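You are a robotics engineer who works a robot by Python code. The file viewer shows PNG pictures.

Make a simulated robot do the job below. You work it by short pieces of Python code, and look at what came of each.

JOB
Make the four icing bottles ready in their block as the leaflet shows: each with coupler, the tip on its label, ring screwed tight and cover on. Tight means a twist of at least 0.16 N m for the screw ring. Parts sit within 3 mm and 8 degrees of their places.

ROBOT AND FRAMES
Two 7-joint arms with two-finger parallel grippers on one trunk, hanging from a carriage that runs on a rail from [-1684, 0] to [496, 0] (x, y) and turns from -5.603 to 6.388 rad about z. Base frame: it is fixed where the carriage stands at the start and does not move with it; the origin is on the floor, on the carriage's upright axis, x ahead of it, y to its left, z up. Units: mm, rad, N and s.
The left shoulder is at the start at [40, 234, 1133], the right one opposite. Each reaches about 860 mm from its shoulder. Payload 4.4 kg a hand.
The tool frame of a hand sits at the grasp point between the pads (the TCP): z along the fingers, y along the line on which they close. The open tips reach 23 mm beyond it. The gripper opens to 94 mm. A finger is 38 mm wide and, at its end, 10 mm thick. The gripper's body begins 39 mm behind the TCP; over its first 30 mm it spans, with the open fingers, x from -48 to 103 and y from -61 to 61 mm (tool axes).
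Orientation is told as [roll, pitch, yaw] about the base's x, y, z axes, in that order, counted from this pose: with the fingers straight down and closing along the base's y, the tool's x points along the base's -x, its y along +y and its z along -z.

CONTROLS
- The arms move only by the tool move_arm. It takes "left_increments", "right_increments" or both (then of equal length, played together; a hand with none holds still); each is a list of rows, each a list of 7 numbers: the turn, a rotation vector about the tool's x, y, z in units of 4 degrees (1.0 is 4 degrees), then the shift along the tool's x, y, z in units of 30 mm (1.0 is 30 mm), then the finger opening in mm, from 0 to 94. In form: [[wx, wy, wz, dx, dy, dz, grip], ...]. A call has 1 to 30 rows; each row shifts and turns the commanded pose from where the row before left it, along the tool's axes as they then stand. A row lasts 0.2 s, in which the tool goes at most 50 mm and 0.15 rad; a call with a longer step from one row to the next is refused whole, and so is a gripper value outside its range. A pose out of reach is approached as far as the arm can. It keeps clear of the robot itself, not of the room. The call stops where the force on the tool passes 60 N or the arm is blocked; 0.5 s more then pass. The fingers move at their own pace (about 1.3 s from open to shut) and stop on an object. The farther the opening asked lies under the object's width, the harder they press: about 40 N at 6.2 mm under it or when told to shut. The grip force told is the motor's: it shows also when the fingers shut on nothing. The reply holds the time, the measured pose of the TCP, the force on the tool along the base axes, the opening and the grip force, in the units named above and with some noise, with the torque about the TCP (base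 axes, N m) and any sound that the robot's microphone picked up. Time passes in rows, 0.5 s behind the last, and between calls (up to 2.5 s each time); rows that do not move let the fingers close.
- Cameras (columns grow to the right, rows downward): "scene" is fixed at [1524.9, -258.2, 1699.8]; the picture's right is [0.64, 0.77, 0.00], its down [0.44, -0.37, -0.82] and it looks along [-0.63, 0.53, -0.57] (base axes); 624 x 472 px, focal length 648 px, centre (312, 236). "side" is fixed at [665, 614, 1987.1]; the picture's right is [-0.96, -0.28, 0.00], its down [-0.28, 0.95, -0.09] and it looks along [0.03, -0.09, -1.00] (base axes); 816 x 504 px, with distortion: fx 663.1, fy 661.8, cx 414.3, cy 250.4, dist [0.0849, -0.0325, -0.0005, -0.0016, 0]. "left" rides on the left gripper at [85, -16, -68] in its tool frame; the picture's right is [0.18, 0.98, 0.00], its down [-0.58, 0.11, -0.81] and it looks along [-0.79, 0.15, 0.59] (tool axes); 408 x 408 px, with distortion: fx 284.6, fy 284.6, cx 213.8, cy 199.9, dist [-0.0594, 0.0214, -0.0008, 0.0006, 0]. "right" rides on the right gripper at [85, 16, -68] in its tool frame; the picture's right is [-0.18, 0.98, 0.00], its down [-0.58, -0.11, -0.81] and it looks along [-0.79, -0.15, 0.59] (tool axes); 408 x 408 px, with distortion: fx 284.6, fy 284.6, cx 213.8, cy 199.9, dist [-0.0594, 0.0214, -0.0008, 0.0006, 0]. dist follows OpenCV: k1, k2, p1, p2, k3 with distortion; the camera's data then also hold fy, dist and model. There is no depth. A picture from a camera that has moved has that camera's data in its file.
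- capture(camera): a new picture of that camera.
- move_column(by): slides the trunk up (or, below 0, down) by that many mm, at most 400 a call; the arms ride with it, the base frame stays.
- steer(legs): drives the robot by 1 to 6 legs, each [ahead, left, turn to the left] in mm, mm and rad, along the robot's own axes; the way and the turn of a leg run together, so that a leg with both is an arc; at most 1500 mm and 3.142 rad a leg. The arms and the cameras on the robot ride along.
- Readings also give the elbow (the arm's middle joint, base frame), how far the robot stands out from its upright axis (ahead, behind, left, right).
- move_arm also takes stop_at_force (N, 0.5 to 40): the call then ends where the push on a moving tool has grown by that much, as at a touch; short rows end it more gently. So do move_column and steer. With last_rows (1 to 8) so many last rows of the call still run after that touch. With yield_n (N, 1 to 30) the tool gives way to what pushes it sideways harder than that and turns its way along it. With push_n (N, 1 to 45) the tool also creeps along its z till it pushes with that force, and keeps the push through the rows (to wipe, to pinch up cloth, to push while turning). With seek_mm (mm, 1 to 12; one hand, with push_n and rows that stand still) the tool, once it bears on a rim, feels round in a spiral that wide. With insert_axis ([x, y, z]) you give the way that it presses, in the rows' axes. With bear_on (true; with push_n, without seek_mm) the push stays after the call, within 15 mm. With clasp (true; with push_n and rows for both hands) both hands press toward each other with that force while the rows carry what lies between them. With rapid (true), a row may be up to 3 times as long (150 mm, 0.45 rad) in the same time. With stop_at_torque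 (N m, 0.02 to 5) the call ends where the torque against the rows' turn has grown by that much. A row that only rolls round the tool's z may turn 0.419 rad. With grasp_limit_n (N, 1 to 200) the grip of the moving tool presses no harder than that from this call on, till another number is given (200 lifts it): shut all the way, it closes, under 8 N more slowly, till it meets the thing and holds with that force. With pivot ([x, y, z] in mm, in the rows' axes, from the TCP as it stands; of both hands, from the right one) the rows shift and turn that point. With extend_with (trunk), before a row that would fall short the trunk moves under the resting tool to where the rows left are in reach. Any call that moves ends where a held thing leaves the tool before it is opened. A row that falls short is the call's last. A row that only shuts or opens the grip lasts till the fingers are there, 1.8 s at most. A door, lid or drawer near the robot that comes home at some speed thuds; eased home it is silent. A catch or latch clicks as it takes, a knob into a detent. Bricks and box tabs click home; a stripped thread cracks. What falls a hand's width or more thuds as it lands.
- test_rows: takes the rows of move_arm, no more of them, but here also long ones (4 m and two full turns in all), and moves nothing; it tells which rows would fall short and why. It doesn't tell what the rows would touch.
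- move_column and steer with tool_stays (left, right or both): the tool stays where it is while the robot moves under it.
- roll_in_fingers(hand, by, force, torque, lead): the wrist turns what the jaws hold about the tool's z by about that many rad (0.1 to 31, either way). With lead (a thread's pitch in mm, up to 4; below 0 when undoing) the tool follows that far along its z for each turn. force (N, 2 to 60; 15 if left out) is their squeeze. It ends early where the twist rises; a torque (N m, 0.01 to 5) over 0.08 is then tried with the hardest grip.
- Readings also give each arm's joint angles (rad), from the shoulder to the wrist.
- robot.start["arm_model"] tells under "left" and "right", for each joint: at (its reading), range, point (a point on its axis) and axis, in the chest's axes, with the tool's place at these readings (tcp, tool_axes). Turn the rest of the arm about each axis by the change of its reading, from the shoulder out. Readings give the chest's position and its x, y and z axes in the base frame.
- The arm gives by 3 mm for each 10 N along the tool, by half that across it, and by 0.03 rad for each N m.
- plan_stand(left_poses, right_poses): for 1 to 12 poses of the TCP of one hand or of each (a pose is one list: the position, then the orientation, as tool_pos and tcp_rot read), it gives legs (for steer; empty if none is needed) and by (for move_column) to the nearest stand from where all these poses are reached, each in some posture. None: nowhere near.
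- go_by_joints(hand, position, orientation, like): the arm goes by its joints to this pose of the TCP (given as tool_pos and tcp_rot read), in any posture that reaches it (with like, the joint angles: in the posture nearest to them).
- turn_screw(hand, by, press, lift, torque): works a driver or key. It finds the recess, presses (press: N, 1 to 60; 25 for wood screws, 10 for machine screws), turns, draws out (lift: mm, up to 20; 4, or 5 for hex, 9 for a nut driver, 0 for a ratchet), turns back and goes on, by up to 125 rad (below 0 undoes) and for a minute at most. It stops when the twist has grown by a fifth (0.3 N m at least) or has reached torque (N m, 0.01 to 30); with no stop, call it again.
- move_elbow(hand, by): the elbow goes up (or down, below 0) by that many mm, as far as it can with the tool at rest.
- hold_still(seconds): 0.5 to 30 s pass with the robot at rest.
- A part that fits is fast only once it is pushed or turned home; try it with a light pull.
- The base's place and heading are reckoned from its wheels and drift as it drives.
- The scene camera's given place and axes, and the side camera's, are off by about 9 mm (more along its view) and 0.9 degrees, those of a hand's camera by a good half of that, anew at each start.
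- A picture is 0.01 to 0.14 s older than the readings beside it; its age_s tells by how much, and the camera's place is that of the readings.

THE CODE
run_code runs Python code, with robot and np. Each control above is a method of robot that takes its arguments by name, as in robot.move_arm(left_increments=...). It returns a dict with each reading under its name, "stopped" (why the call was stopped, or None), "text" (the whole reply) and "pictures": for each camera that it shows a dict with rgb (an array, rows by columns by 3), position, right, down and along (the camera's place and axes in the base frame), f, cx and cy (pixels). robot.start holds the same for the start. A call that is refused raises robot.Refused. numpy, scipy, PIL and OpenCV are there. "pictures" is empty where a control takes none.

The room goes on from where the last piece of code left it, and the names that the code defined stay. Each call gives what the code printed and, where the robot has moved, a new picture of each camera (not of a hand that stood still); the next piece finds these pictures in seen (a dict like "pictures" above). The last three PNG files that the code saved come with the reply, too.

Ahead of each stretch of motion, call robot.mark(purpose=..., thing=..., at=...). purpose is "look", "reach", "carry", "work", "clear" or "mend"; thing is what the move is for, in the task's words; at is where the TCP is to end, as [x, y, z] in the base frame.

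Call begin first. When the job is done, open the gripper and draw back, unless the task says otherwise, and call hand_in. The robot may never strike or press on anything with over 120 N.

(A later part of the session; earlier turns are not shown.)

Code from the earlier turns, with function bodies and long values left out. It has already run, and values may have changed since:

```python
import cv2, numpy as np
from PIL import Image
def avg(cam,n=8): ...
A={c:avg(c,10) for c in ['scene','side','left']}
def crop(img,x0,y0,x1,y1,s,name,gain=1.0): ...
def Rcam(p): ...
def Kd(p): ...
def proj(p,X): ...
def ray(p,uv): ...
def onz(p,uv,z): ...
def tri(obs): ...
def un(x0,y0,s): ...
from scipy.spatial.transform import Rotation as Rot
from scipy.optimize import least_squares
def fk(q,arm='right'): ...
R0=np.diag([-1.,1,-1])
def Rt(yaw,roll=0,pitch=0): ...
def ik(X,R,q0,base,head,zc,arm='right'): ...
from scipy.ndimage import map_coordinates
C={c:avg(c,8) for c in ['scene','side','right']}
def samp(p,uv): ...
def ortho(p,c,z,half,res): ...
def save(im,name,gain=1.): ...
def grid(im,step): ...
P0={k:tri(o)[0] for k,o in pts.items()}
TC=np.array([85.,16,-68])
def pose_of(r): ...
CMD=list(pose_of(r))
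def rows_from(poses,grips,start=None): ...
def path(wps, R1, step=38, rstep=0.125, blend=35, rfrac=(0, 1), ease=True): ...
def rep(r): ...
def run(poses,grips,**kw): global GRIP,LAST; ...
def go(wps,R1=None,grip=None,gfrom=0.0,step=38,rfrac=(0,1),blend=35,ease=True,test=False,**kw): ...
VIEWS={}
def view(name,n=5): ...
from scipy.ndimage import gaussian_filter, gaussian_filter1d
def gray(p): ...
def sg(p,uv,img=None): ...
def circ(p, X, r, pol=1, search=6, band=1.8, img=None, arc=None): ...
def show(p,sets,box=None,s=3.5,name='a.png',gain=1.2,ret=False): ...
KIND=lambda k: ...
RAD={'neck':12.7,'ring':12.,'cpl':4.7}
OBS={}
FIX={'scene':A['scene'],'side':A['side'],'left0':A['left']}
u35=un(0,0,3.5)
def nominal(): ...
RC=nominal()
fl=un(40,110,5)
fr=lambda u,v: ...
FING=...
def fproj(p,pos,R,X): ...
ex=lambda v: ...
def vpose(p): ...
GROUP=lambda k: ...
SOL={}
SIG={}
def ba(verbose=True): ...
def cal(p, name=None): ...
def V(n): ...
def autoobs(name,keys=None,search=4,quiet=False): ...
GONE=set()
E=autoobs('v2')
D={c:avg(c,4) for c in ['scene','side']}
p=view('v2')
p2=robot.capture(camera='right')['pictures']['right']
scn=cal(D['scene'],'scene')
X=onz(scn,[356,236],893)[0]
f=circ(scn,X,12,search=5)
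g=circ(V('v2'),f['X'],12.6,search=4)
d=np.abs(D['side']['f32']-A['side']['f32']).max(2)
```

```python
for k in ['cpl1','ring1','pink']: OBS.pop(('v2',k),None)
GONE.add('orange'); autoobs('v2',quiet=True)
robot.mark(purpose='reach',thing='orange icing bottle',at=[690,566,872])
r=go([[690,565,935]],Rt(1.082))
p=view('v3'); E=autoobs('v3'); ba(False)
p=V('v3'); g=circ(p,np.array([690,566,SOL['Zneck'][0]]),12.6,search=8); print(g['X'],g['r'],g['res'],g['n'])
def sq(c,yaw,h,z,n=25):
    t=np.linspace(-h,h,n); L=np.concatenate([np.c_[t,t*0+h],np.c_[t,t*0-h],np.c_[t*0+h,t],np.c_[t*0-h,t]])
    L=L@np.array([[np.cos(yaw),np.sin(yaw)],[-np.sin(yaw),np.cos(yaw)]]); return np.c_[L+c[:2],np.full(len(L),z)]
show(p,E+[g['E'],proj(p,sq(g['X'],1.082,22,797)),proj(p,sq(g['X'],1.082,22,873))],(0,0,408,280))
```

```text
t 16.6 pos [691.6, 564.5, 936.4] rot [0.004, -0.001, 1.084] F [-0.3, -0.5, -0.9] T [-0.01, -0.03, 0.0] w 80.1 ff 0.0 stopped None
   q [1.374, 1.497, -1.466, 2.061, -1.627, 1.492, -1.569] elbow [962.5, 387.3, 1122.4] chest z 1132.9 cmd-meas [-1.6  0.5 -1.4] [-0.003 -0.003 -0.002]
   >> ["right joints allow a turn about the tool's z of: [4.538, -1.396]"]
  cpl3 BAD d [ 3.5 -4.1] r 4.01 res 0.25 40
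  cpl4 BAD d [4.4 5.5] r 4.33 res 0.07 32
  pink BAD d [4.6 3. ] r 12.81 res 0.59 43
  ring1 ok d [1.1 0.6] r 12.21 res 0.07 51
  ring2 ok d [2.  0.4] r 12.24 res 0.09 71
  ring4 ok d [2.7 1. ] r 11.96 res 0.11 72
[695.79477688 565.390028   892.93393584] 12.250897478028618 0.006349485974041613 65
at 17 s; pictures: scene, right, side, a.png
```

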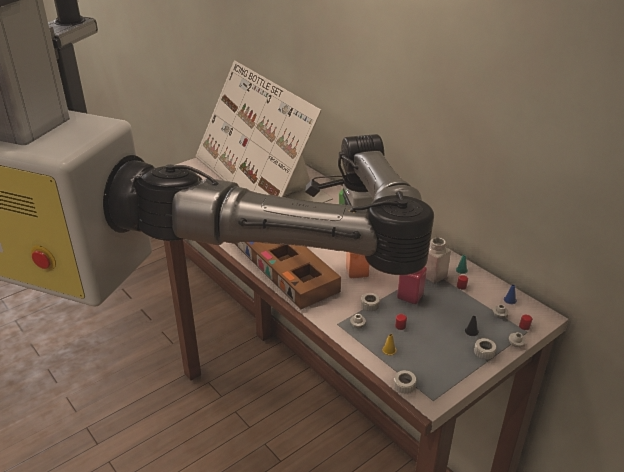

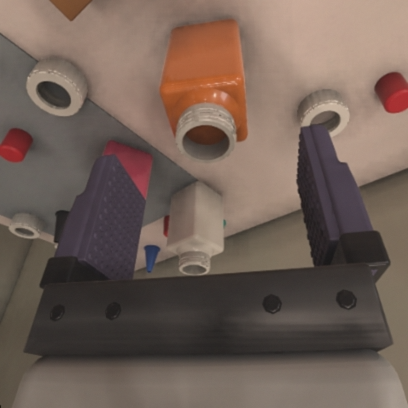

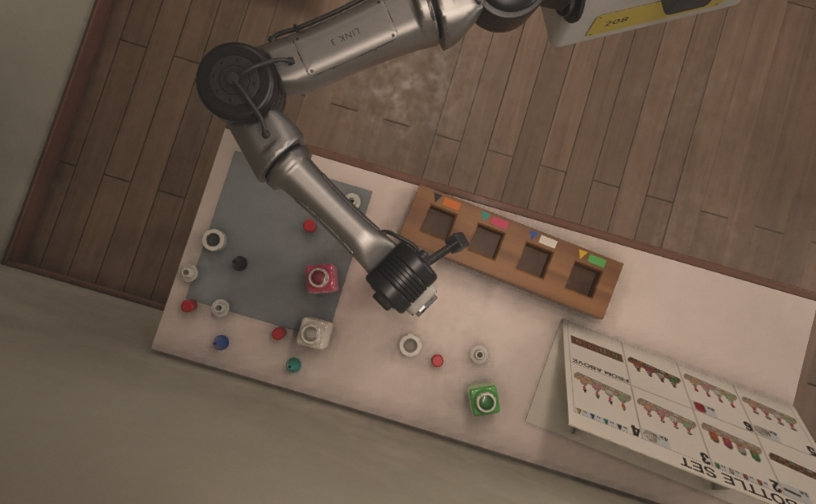

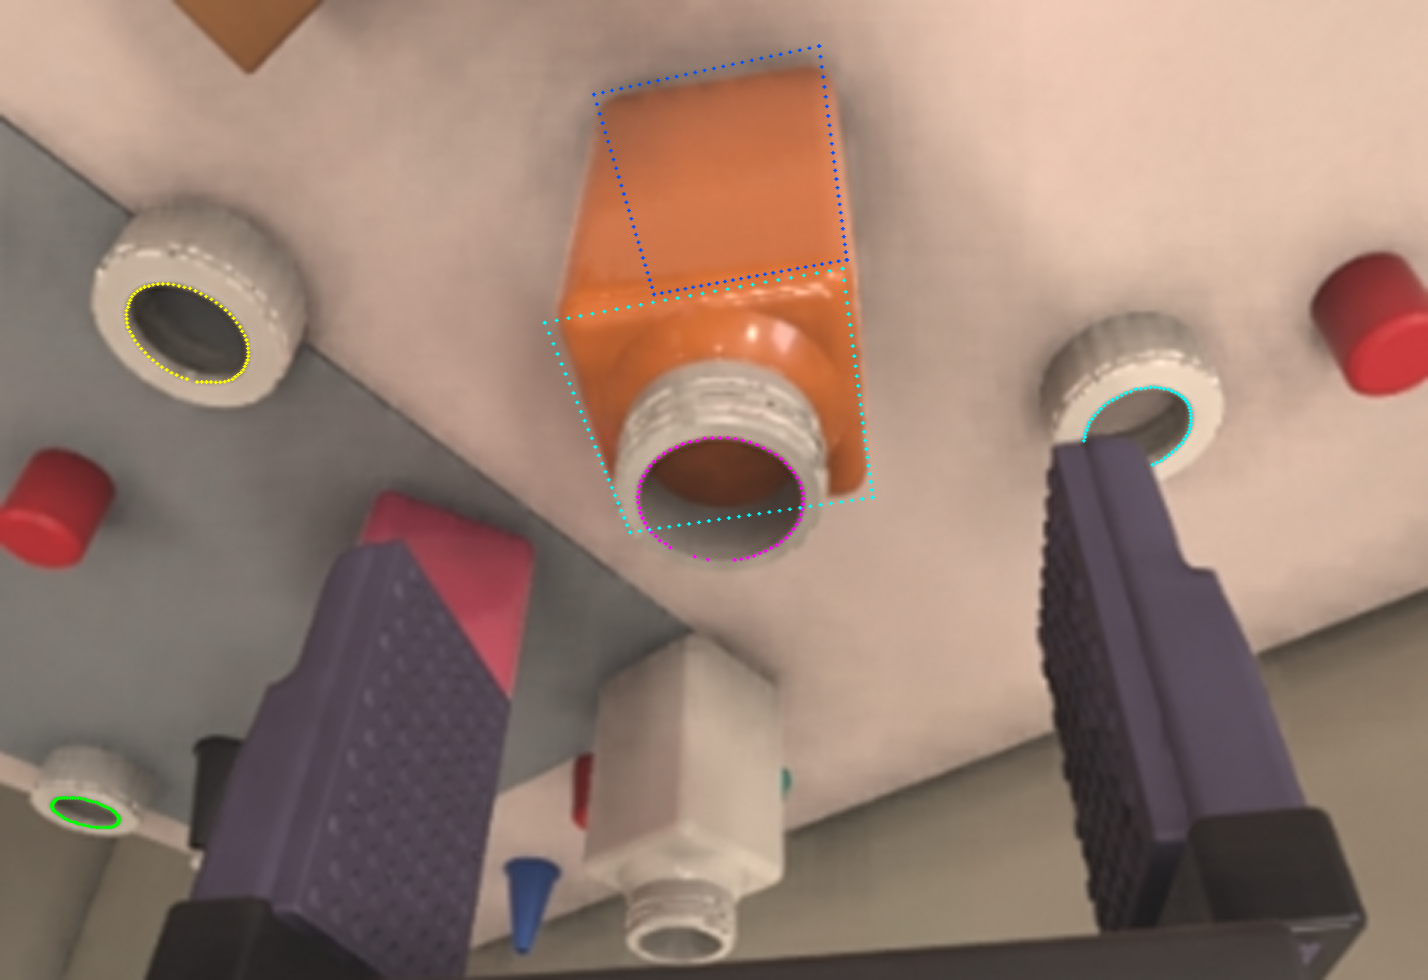

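```python
scn=cal(D['scene'],'scene')
X=np.array([695.8,565.4,893]); print(proj(scn,X), f['uv'])
f2=circ(scn,X,12,search=0); print(f2['X'],f2['r'],f2['res'])
show(scn,[f['E'],proj(scn,X)],(335,220,385,285),14,'a.png')
OBS['v3','blkBR']=u35(249,73); OBS['v3','cov2']=u35(42,537); OBS['v3','blue']=u35(523,950)
OBS['v2','cov1']=u35(969,480); OBS['v2','teal']=u35(545,910)
g2=circ(V('v3'),onz(V('v3'),u35(680,943),893)[0],12.3,search=1); print(g2['X'],g2['r'],g2['res']); OBS['v3','white']=g2['uv']
ba()
```

```text
[[358.19542279 237.18987478]] [356.41154712 235.43842812]
[693.6679065  565.40722763 893.        ] 14.634022483273796 0.7641832622942575
[816.38346226 688.7300945  893.        ] 12.1690948716146 0.17084161962495337
fing [ 17.5  22.9  -0.  -27.3  17.6] rms 0.65
left0 [ 0.5  3.1  3.5  3.5  3.  -2.3] rms 0.17 []
scene [ 4.4 10.4 -9.7  6.2  6.1  8.3] rms 0.25 []
side [ 1.7 -6.   4.6 -0.6  5.1  2. ] rms 0.24 []
v0 [ 0.3 -0.1  0.2  0.1 -1.3 -0.2] rms 0.28 []
v1 [ 0.5 -0.1  0.  -0.2 -0.7  0.2] rms 0.18 []
v2 [-0.3  0.2  0.2  0.3  0.2  0.3] rms 0.1 []
v3 [-0.6 -0.1 -0.4  0.1  0.7 -0.4] rms 0.17 []
mount [ 12.49   5.02   1.69   6.13 -12.28   9.08] [0.97 0.38 0.98 1.51 2.02 2.79]
{'blk': (np.float64(841.2), np.float64(1.5)), 'cov': (np.float64(821.6), np.float64(1.4)), 'cpl': (np.float64(822.2), np.float64(1.3)), 'neck': (np.float64(893.2), np.float64(1.2)), 'ring': (np.float64(817.8), np.float64(1.3)), 'tab': (np.float64(797.4), np.float64(1.5)), 'tip': (np.float64(838.0), np.float64(1.4))}
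black [985.4, 610.1, 838.2]±1.7; blkBL [347.5, 522.0, 841.2]±1.5; blkBR [725.6, 489.9, 841.3]±1.1; blkFL [341.4, 419.7, 841.3]±1.6; blkFR [717.5, 388.4, 841.1]±1.4; blue [972.6, 752.5, 837.9]±1.7; cov1 [599.1, 673.9, 821.6]±1.1; cov2 [883.7, 512.2, 821.6]±1.4; cov3 [879.0, 708.5, 821.6]±1.6; cov4 [1042.7, 706.6, 821.4]±1.9; cpl1 [531.5, 643.1, 822.2]±1.1; cpl2 [826.8, 447.1, 822.3]±1.2; cpl3 [990.7, 694.6, 822.3]±1.6; cpl4 [1063.9, 651.4, 822.1]±1.8; green [508.4, 711.1, 893.1]±1.2; matFL [798.5, 416.7, 797.5]±1.4; matFR [1057.5, 417.1, 797.5]±1.9; orange [602.1, 592.3, 893.0]±0.9; pink [831.4, 595.4, 893.3]±1.1; ring1 [652.0, 662.3, 817.5]±1.0; ring2 [798.7, 508.6, 818.1]±1.1; ring3 [1000.3, 403.2, 817.7]±1.7; ring4 [1038.9, 583.7, 817.9]±1.7; tabBR [1085.5, 795.5, 797.4]±2.1; tabFR [1086.7, 381.3, 797.3]±2.1; teal [839.4, 754.4, 838.0]±1.4; white [815.3, 687.6, 893.5]±1.1; yellow [918.6, 445.9, 838.1]±1.6
at 17 s; pictures: a.png
```

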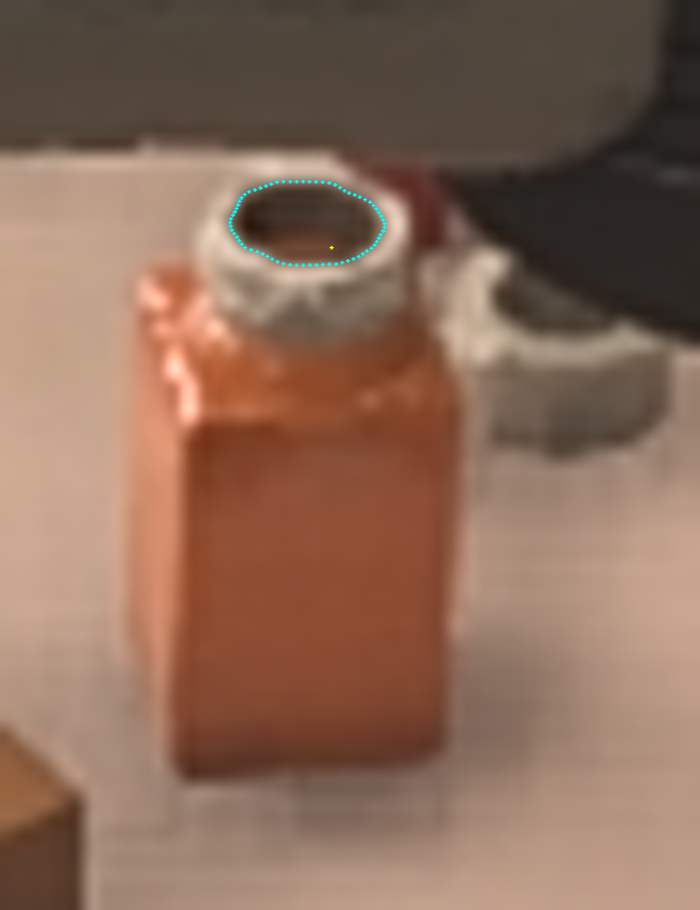

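```python
for nm,pic in [('A',A['scene']),('C',C['scene']),('D',D['scene']),('now',avg('scene',3))]:
    q=cal(pic,'scene'); s=''
    for k in ['ring2','ring3','ring4','pink','white','cpl3']:
        ff=circ(q,SOL['P'+k],RAD[KIND(k)],search=2)
        if ff: s+=f" {k} {np.round(ff['uv']-proj(q,SOL['P'+k])[0],2)}"
    print(nm,s,pic['position'],pic['along'])
g=circ(V('v3'),np.array([695,565,SOL['Zneck'][0]]),12.3,search=2); g1=circ(V('v2'),np.array([695,565,SOL['Zneck'][0]]),12.3,search=2)
print(g['X'],g1['X'],tri([(V('v3'),g['uv']),(V('v2'),g1['uv']),(cal(D['scene'],'scene'),f['uv'])]))
```

```text
A  ring2 [-0.13 -0.1 ] ring3 [0.04 0.13] ring4 [ 0.02 -0.08] pink [ 0.08 -0.09] white [ 0.06 -0.05] cpl3 [-0.02 -0.17] [1524.9 -258.2 1699.8] [-0.6303  0.525  -0.5719]
C  ring2 [-0.14 -0.09] ring3 [0.01 0.14] ring4 [ 0.03 -0.07] pink [ 0.1  -0.08] white [0.19 0.06] cpl3 [ 0.03 -0.18] [1524.9 -258.2 1699.8] [-0.6303  0.525  -0.5719]
D  ring2 [-0.14 -0.09] ring3 [0.01 0.15] ring4 [ 0.01 -0.06] pink [ 0.06 -0.16] white [ 0.06 -0.05] cpl3 [-0.14 -0.23] [1524.9 -258.2 1699.8] [-0.6303  0.525  -0.5719]
now  ring2 [-0.16 -0.11] ring3 [0.02 0.14] ring4 [ 0.01 -0.06] pink [0.51 0.85] white [ 0.03 -0.1 ] cpl3 [-0.07 -0.25] [1524.9 -258.2 1699.8] [-0.6303  0.525  -0.5719]
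[695.51169154 565.15294775 893.24155616] [694.46955851 565.35951813 893.24155616] (array([692.30435001, 563.6418217 , 896.0081305 ]), [array([ 2.8, -0.9]), array([-2.2,  0.8]), array([0.2, 0.2])])
at 17 s; pictures: none, as the robot has not moved
```

```python
def fp(p,X): return fproj(p,p['position'],Rcam(p).T,X)
def hull(uv):
    i=cv2.convexHull(uv.astype(np.float32),returnPoints=False,clockwise=False)[:,0]; h=uv[i]
    if np.sum(h[:,0]*np.roll(h[:,1],-1)-h[:,1]*np.roll(h[:,0],-1))<0: h=h[::-1]
    return h
def sdist(h,Q):
    a=h;b=np.roll(h,-1,0);d=b-a;L2=np.maximum((d*d).sum(1),1e-12); w=Q[:,None]-a[None]
    t=np.clip((w*d).sum(2)/L2,0,1); dist=np.linalg.norm(w-t[...,None]*d,axis=2).min(1)
    ins=((d[None,:,0]*w[...,1]-d[None,:,1]*w[...,0])>=-1e-9).all(1); return np.where(ins,-dist,dist)
def nrm(p,X):  # undistorted pixel coordinates
    Y=(X-p['position'])@Rcam(p).T; return Y[:,:2]/Y[:,2:]*p['f']
def dist_(p,n): return fproj(p,np.zeros(3),np.eye(3),np.c_[n/p['f'],np.ones(len(n))])
def outline(p,pieces,sp=1.5):
    hs=[hull(nrm(p,X)) for X in pieces]; Q=[];N=[];I=[]
    for i,h in enumerate(hs):
        hh=np.vstack([h,h[:1]]); s=np.r_[0,np.cumsum(np.linalg.norm(np.diff(hh,axis=0),axis=1))]; t=np.arange(0,s[-1],sp)
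        at=lambda t:np.c_[np.interp(t%s[-1],s,hh[:,0]),np.interp(t%s[-1],s,hh[:,1])]
        q=at(t); d=at(t+.8)-at(t-.8); n=np.c_[d[:,1],-d[:,0]]; n/=np.linalg.norm(n,axis=1,keepdims=True)
        ok=np.ones(len(q),bool)
        for j,h2 in enumerate(hs):
            if j!=i: ok&=sdist(h2,q)>-.05
        Q.append(q[ok]);N.append(n[ok]);I.append(np.full(ok.sum(),i))
    return np.vstack(Q),np.vstack(N),np.concatenate(I)
def fingers(p,w):
    out=[]
    for s in(-1,1):
        L=[[x,s*(w/2+y),z] for x in(-18.5,18.5) for y,z in[(-.7,23.7),(11,23.7),(-.7,-40),(18,-40),(17,5)]]
        out.append(np.array(L)@p['TR'].T+p['TP'])
    return out
def edges(p,pieces,rng,score=None,use=None,occ=()):
    Q,N,I=outline(p,pieces); ok=np.ones(len(Q),bool)
    if use is not None: ok&=np.isin(I,use)
    for X in occ: ok&=sdist(hull(nrm(p,X)),Q)>2.5
    Q,N=Q[ok],N[ok]; t=np.arange(-rng-1,rng+1.01,.25); G=Q[:,None]+N[:,None]*t[None,:,None]; uv=dist_(p,G.reshape(-1,2))
    H,W=p['rgb'].shape[:2]; inside=((uv[:,0]>1)&(uv[:,0]<W-2)&(uv[:,1]>1)&(uv[:,1]<(H-2 if 'tp' not in p else 283-uv[:,0]*.062))).reshape(len(Q),-1).all(1)
    im=p['f32']; c=np.stack([map_coordinates(im[...,k],[uv[:,1],uv[:,0]],order=1,mode='nearest') for k in range(3)],-1).reshape(len(Q),len(t),3)
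    if score is None: gr=np.linalg.norm(gaussian_filter1d(c,2,axis=1,order=1,mode='nearest'),axis=2)
    else: gr=-gaussian_filter1d(score(c),2,axis=1,order=1,mode='nearest')
    gw=gr*(1-.3*(t/(rng+1))**2); k=gw[:,2:-2].argmax(1)+2; i=np.arange(len(Q)); a,b,d=gr[i,k-1],gr[i,k],gr[i,k+1]
    off=np.clip(.5*(a-d)/np.minimum(a-2*b+d,-1e-9),-1,1); good=inside&(k>2)&(k<len(t)-3)&(b>.2*np.percentile(b[inside],70))
    return (Q+N*(t[k]+.25*off)[:,None])[good]
def fit(ps,model,x0,score=None,use=None,occ=None,rngs=(6,3,2,1.5),prior=None):
    ps=ps if isinstance(ps,list) else [ps]; x=np.array(x0,float)
    for rng in rngs:
        Es=[edges(p,model(x,i),rng,score,use,occ[i] if occ else ()) for i,p in enumerate(ps)]
        def f(x):
            o=[np.min([sdist(hull(nrm(p,X)),E) for X in model(x,i)],0) for i,(p,E) in enumerate(zip(ps,Es))]
            if prior is not None: o.append((x-np.array(x0))/np.array(prior)*.4)
            return np.concatenate(o)
        s=least_squares(f,x,loss='cauchy',f_scale=max(.4,rng/5),diff_step=None,x_scale='jac',max_nfev=25); x=s.x
    print('  fit',np.round(x,3),'med',round(np.median(np.abs(s.fun)),2),'n',[len(E) for E in Es])
    return x,[dist_(p,E) for p,E in zip(ps,Es)]
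TH=np.linspace(0,2*np.pi,48,endpoint=False)
def rev(prof): return np.array([[r*np.cos(t),r*np.sin(t),z] for r,z in prof for t in TH])
def rbox(h,z0,z1,rr=3.):
    L=[]
    for sx in(-1,1):
        for sy in(-1,1):
            for a in np.linspace(0,np.pi/2,5):
                for b in np.linspace(0,np.pi/2,4):
                    x,y=sx*(h-rr+rr*np.cos(a)*np.cos(b)),sy*(h-rr+rr*np.sin(a)*np.cos(b))
                    L+= [[x,y,z0+rr-rr*np.sin(b)],[x,y,z1-rr+rr*np.sin(b)]]
    return np.array(L)
def place(L,c,yaw=0,R=None): return L@(ex([0,0,yaw]) if R is None else R).T+np.array(c)
def chroma(col):
    col=np.array(col,float); col=col/col.sum()
    def s(c):
        bg=np.array([.39,.325,.285]); d=col-bg; d/=np.linalg.norm(d); cm=c/np.maximum(c.sum(-1,keepdims=True),30)
        return (c-bg*c.sum(-1,keepdims=True))@d
    return s
p=view('v3b'); p=cal(p,'v3'); ZT=SOL['Ztab'][0]; ZN=SOL['Zneck'][0]
g=circ(p,np.array([695,565,ZN]),12.3,search=2); print(g['X'])
mb=lambda x,i:[place(rbox(x[3],0,x[4],x[5]),[x[0],x[1],ZT],x[2]),place(rev([(16.5,76),(16.5,96)]),[x[0],x[1],ZT])]
x,E=fit(p,mb,[695.5,565.2,1.082,22,74,3],score=chroma([200,100,45]),use=[0],prior=[3,3,.2,1,3,1])
show(p,[E[0],dist_(p,outline(p,mb(x,0),4)[0])],(130,0,280,180),7)
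```

```text
[695.50669398 565.15185025 893.24155616]
  fit [696.179 566.013   1.03   22.573  75.101   4.935] med 0.11 n [209]
at 17 s; pictures: a.png
```

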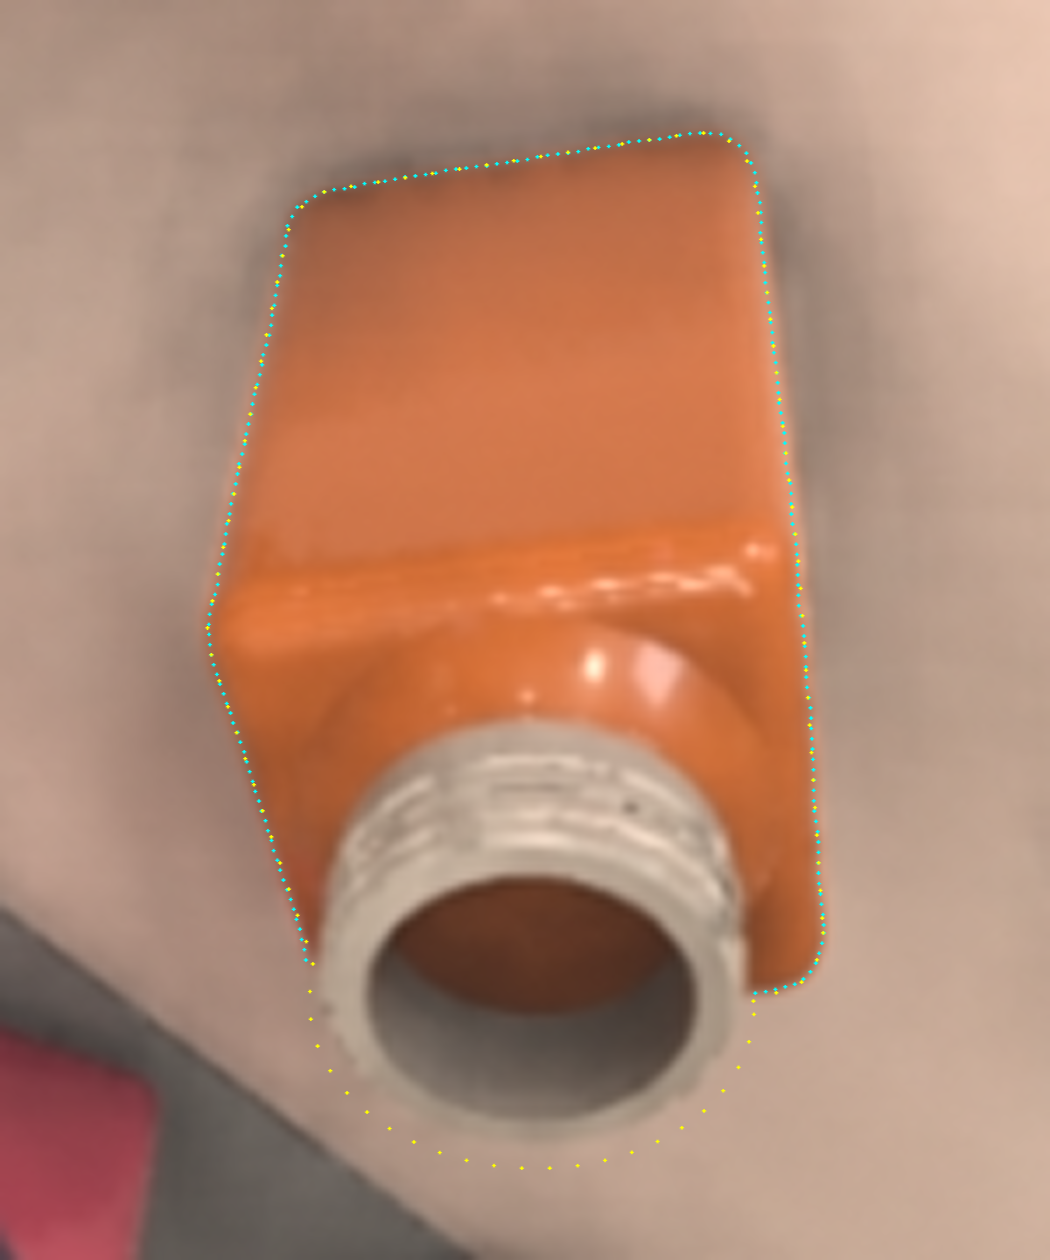

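```python
def fixR(Rdes,p):   # command that gives Rdes, from the offset seen at picture p
    return Rdes@p['TR'].T@p['cmd'][1]
def fixP(X,p): return np.array(X,float)+p['cmd'][0]-p['TP']
def grip(w,lim=None,n=1):
    kw={} if lim is None else dict(grasp_limit_n=lim)
    return run([tuple(CMD)]*n,[w]*n,**kw)
print(p['cmd'][0]-p['TP'])
ps=path([fixP([695.9,565.6,905],p),fixP([695.9,565.6,870],p)],fixR(Rt(1.03),p),step=25,rfrac=(0,.6))
r=run(ps+[ps[-1]],[66]*len(ps)+[0],grasp_limit_n=22)
p=view('g1'); crop(p['f32'],0,0,408,290,3,'a.png',1.2)
```

```text
[-1.30425125  0.46916819 -1.17431798]
t 18.7 pos [694.4, 566.6, 868.6] rot [-0.008, 0.001, 1.029] F [0.4, 0.0, 1.4] T [-0.02, 0.0, 0.0] w 45.7 ff 19.6 stopped None
   q [1.25, 1.468, -1.532, 2.011, -1.723, 1.339, -1.518] elbow [958.3, 389.3, 1112.9] chest z 1132.9 cmd-meas [ 0.2 -0.5  0.2] [ 0.003  0.002 -0.   ]
   >> ["right joints allow a turn about the tool's z of: [4.363, -1.396]"]
at 19 s; pictures: scene, right, side, a.png
```

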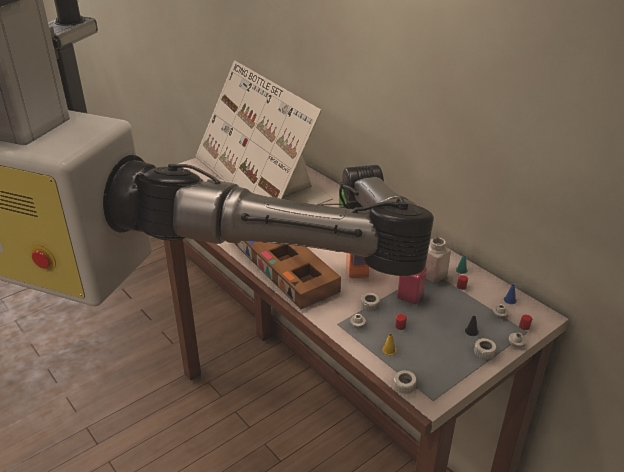

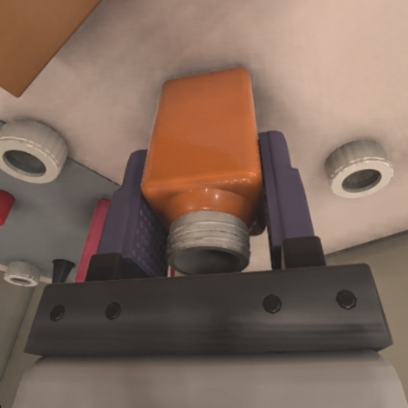

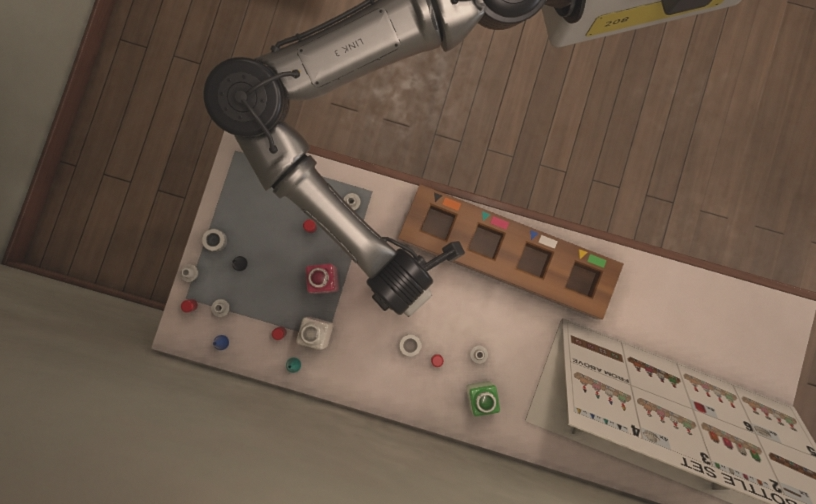

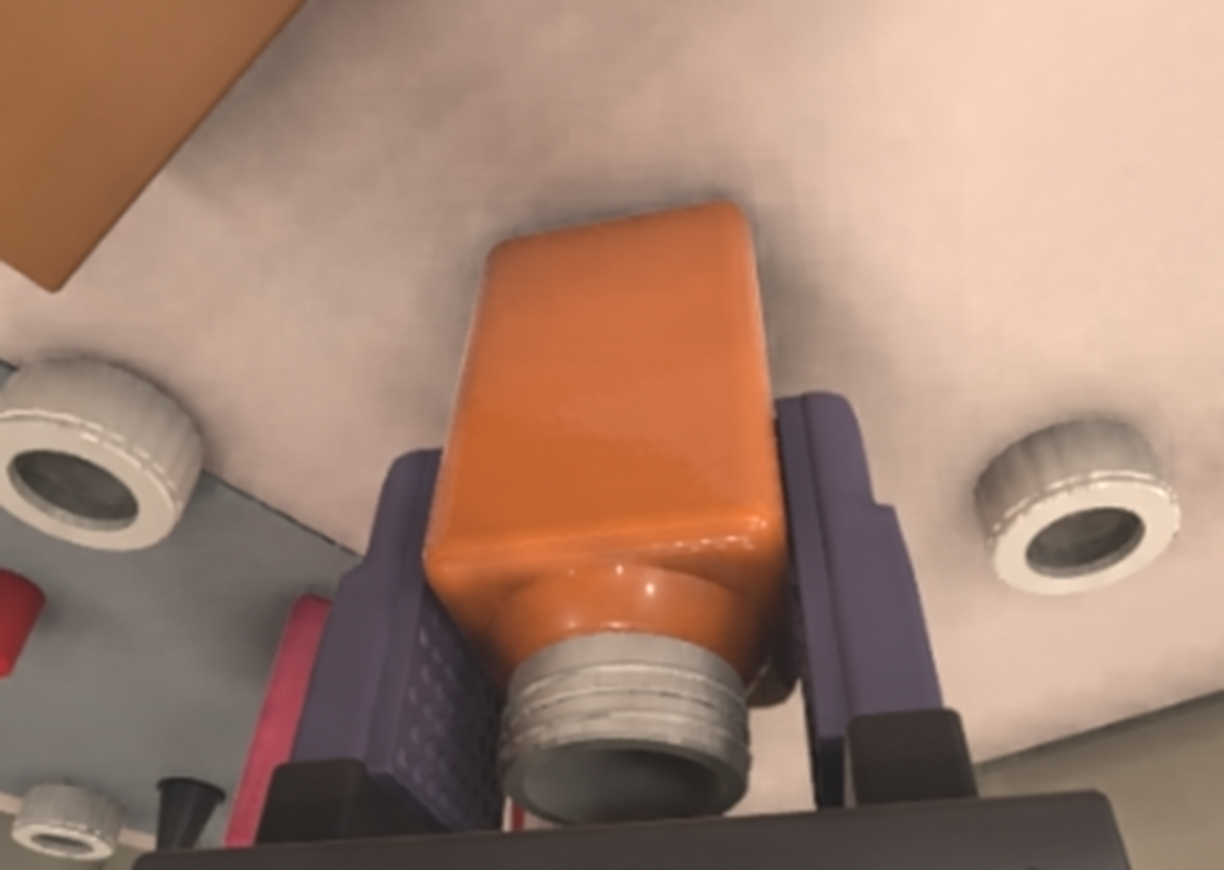

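```python
autoobs('g1',keys=['ring1','ring2','ring4']); u3=un(0,0,3); OBS['g1','blkBR']=u3(55,293); ba(False)
ZB=SOL['Zblk'][0]; print(ZB,SOL['Vg1'])
def blkortho(p,c,yaw,z,hx,hy,res):
    gx=np.arange(-hx,hx,res)+res/2; gy=-(np.arange(-hy,hy,res)+res/2); XX,YY=np.meshgrid(gx,gy)
    W=place(np.c_[XX.ravel(),YY.ravel(),np.zeros(XX.size)],[c[0],c[1],z],yaw)
    return samp(p,fp(p,W)).reshape(len(gy),len(gx),3)
cs=np.array([SOL['Pblk'+k] for k in['FL','FR','BR','BL']]); BC=cs.mean(0); d=(cs[1]-cs[0]+cs[2]-cs[3]); BY=np.arctan2(d[1],d[0]); print(BC,BY)
ims=[blkortho(cal(A[a],b),BC,BY,ZB,200,60,.25) for a,b in[('side','side'),('left','left0'),('scene','scene')]]
def marks(im,hx,hy,res,xs,ys):
    im=im.copy()
    for x in xs:
        i=int((x+hx)/res)
        if 0<=i<im.shape[1]: im[::5,i]=(0,255,255)
    for y in ys:
        j=int((hy-y)/res)
        if 0<=j<im.shape[0]: im[j,::5]=(0,255,255)
    return im
save(np.vstack([marks(i,200,60,.25,[c+s*23.5 for c in(-135,-45,45,135) for s in(-1,1)],[-23.5,23.5]) for i in ims]),'a.png',1.3)
```

```text
ring1 ok d [0.4 0.3] r 12.21 res 0.08 72
  ring2 ok d [ 2.3 -0.4] r 12.4 res 0.08 58
842.2877779061771 [-0.28788883  0.32496627 -0.39946899  0.63228895  0.61905115 -0.29725838]
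[533.05175511 454.7674459  842.28777791] -0.08425876893266142
at 19 s; pictures: a.png
```

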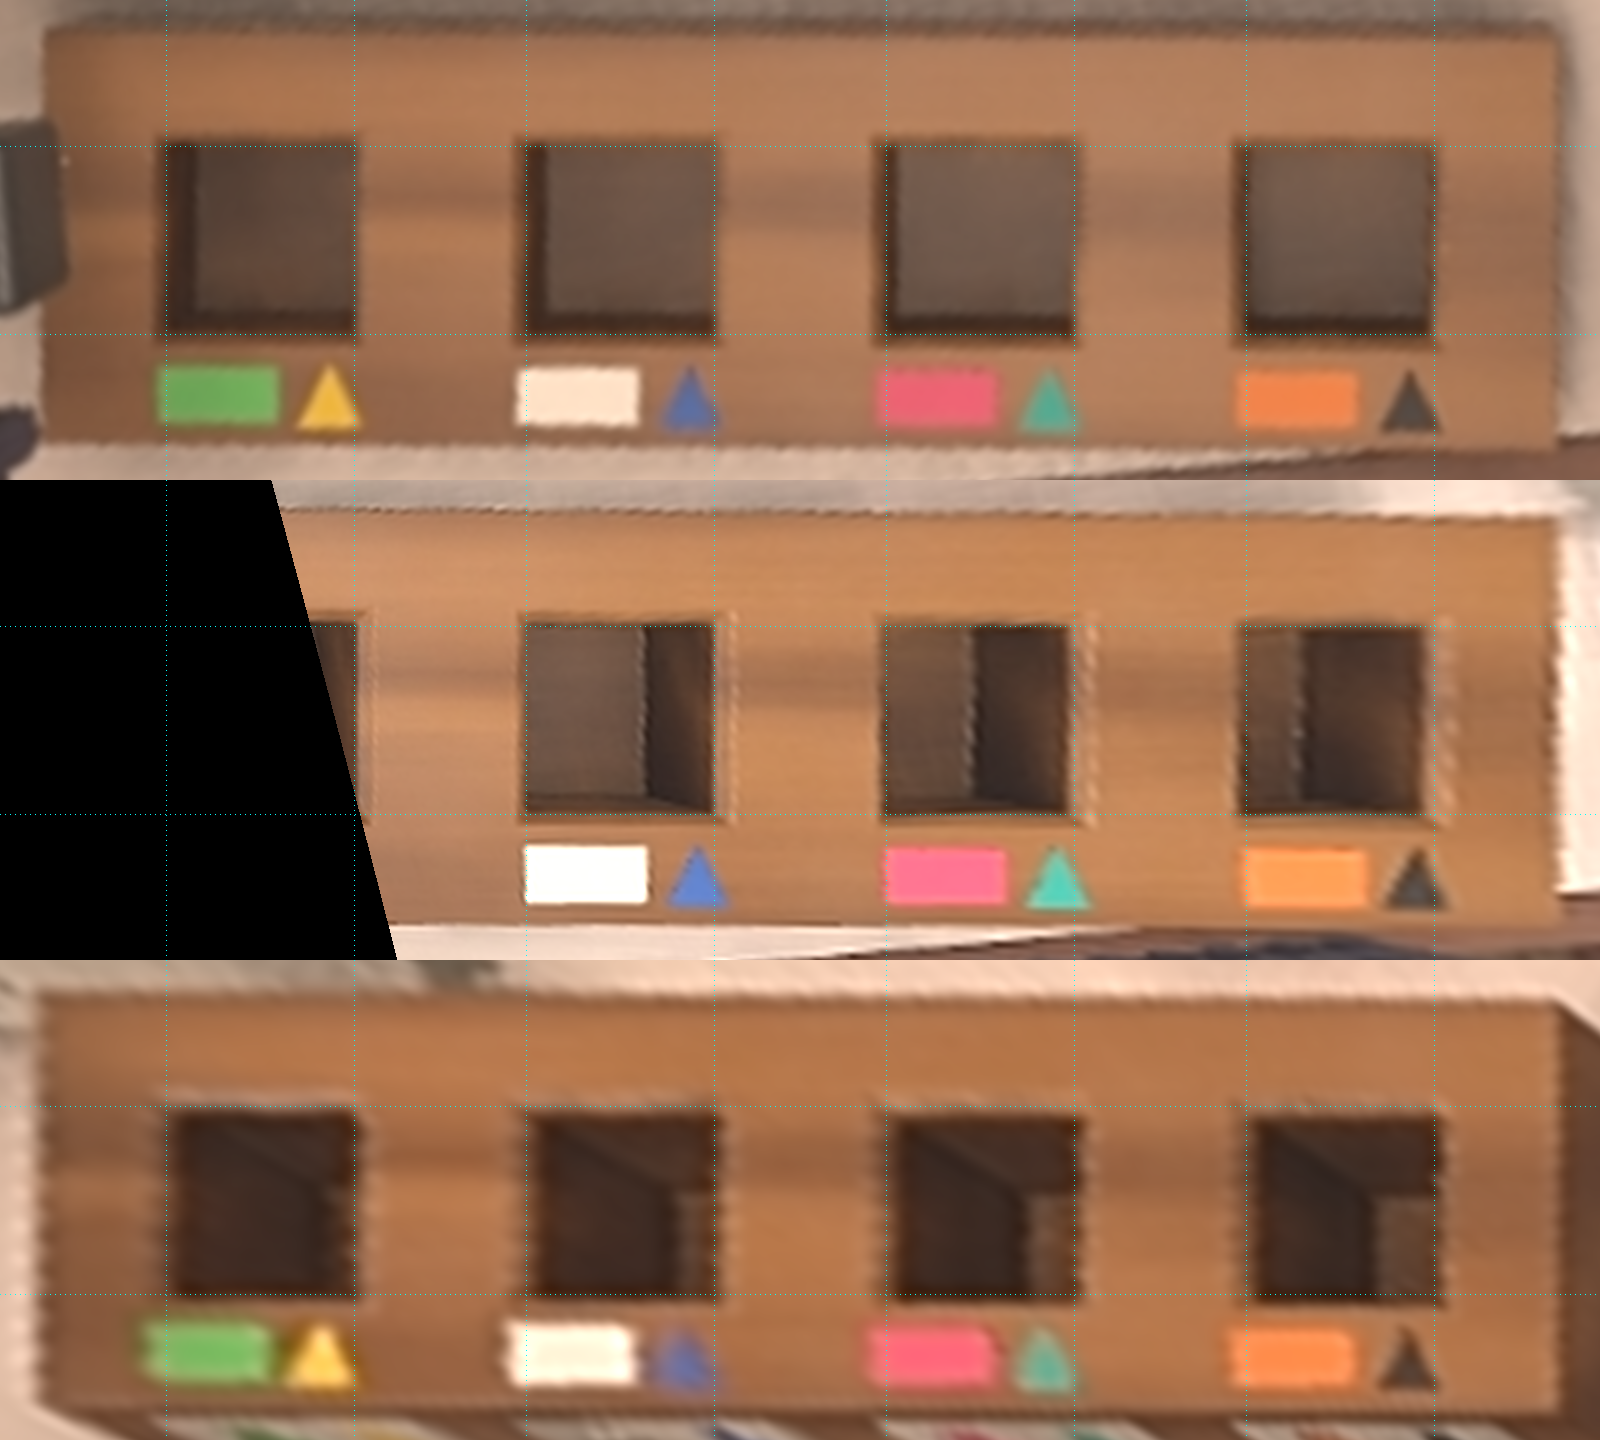

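```python
BY=-0.088; BC=BC[:2].copy()
NAMES=['green','white','pink','orange']
def sock(k): return BC+(NAMES.index(k)*90-135)*np.array([np.cos(BY),np.sin(BY)])
YB=lambda: BY+np.pi/2
def toolcam(p):
    q=dict(p); m=SOL['mount']; q['position']=TC+m[:3]; q['right'],q['down'],q['along']=(ex(m[3:]/1000)@RC).T; q['TP']=np.zeros(3); q['TR']=np.eye(3); return q
def inhand_bottle(p,col,w=45.7):
    q=toolcam(p)
    m=lambda x,i:[place(rbox(22.8,0,75,4.9),x[:3],R=ex([0,x[3],0])@R0),place(rev([(16.5,76),(16.5,96)]),x[:3],R=ex([0,x[3],0])@R0)]
    x,E=fit(q,m,[0,0,71,0],score=None if col is None else chroma(col),use=[0],prior=[3,3,3,.02])
    return x,show(q,[E[0],dist_(q,outline(q,m(x,0),4)[0])],(100,0,320,285),4,ret=True)
x,im=inhand_bottle(VIEWS['g1'],[200,100,45]); Image.fromarray(im).save('a.png')
s=sock('orange'); print(s)
wps=[[693,560,945],[s[0],s[1]+5,945],[s[0],s[1],923]]
t=go(wps,Rt(YB()),test=True); print(t)
```

```text
fit [-9.6200e-01 -4.1200e-01  7.0889e+01 -1.8000e-02] med 0.18 n [255]
[667.52937235 442.90277308]
every row is in reach
at 19 s; pictures: scene, side, a.png
```

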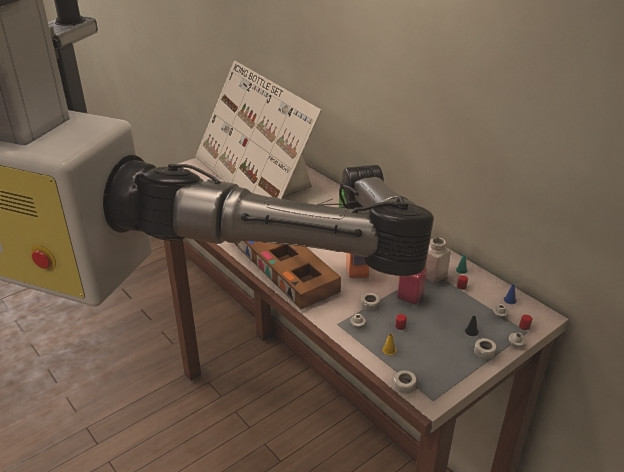

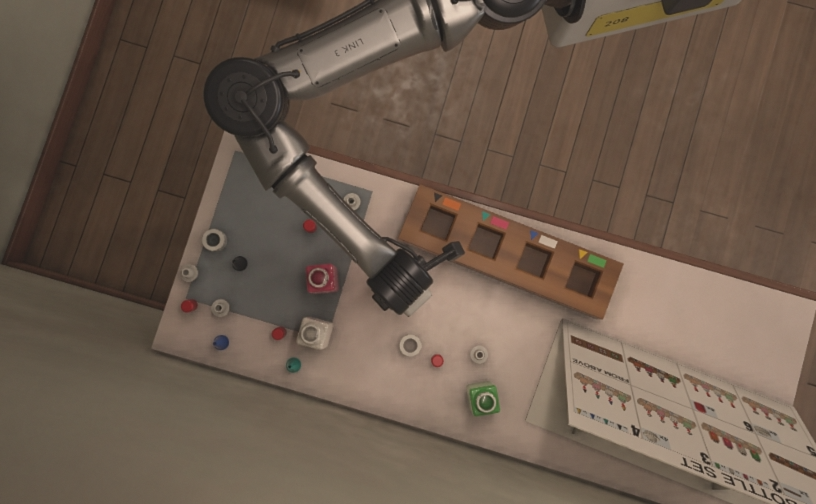

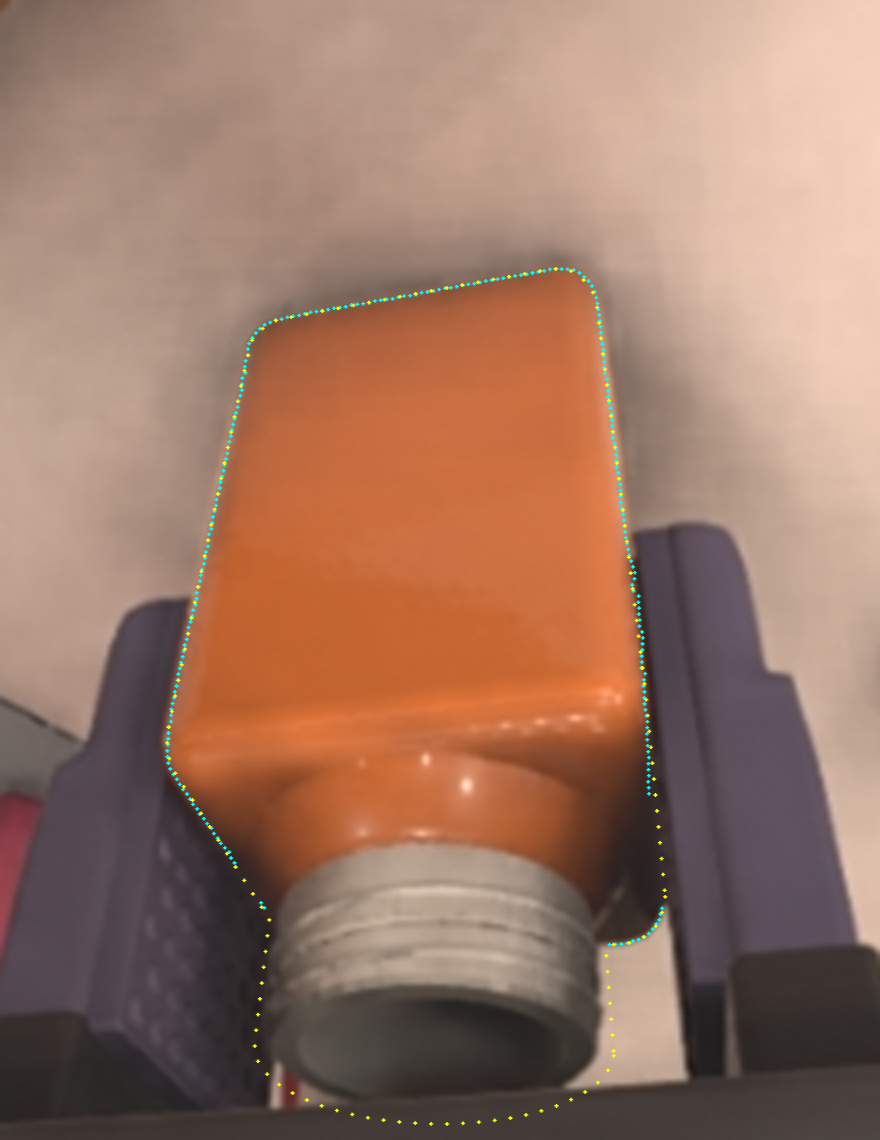

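```python
robot.mark(purpose='carry',thing='orange icing bottle',at=[667.5,443,882])
r=go(wps,Rt(YB()),blend=25,rfrac=(0.15,.9))
p=view('h1'); p=cal(p)
def blkpts(z=None):
    z=ZB if z is None else z
    L=[sq(sock(k),BY,26,z,30) for k in NAMES]; t=np.linspace(-1,1,200)
    e=np.concatenate([np.c_[t*190,t*0+51.5],np.c_[t*190,t*0-51.5],np.c_[t[::3]*0+190,t[::3]*51.5],np.c_[t[::3]*0-190,t[::3]*51.5]])
    return np.vstack(L+[place(np.c_[e,np.zeros(len(e))],[*BC,z],BY)])
def vis(p,X):
    Y=(X-p['position'])@Rcam(p).T; return fp(p,X[(Y[:,2]>20)&(np.hypot(Y[:,0],Y[:,1])<1.3*Y[:,2])])
show(p,[vis(p,blkpts())],(0,0,408,280),3.7)
```

```text
t 20.4 pos [668.4, 445.1, 923.6] rot [0.003, -0.002, 1.48] F [0.2, 0.2, -1.8] T [0.01, -0.04, 0.01] w 45.9 ff 19.1 stopped None
   q [1.264, 1.576, -1.447, 2.461, -1.714, 1.454, -1.637] elbow [981.1, 364.5, 1124.2] chest z 1132.9 cmd-meas [-0.9 -2.2 -0.6] [-0.002 -0.003  0.003]
   >> ["right joints allow a turn about the tool's z of: [4.538, -1.222]"]
at 20 s; pictures: scene, right, side, a.png
```

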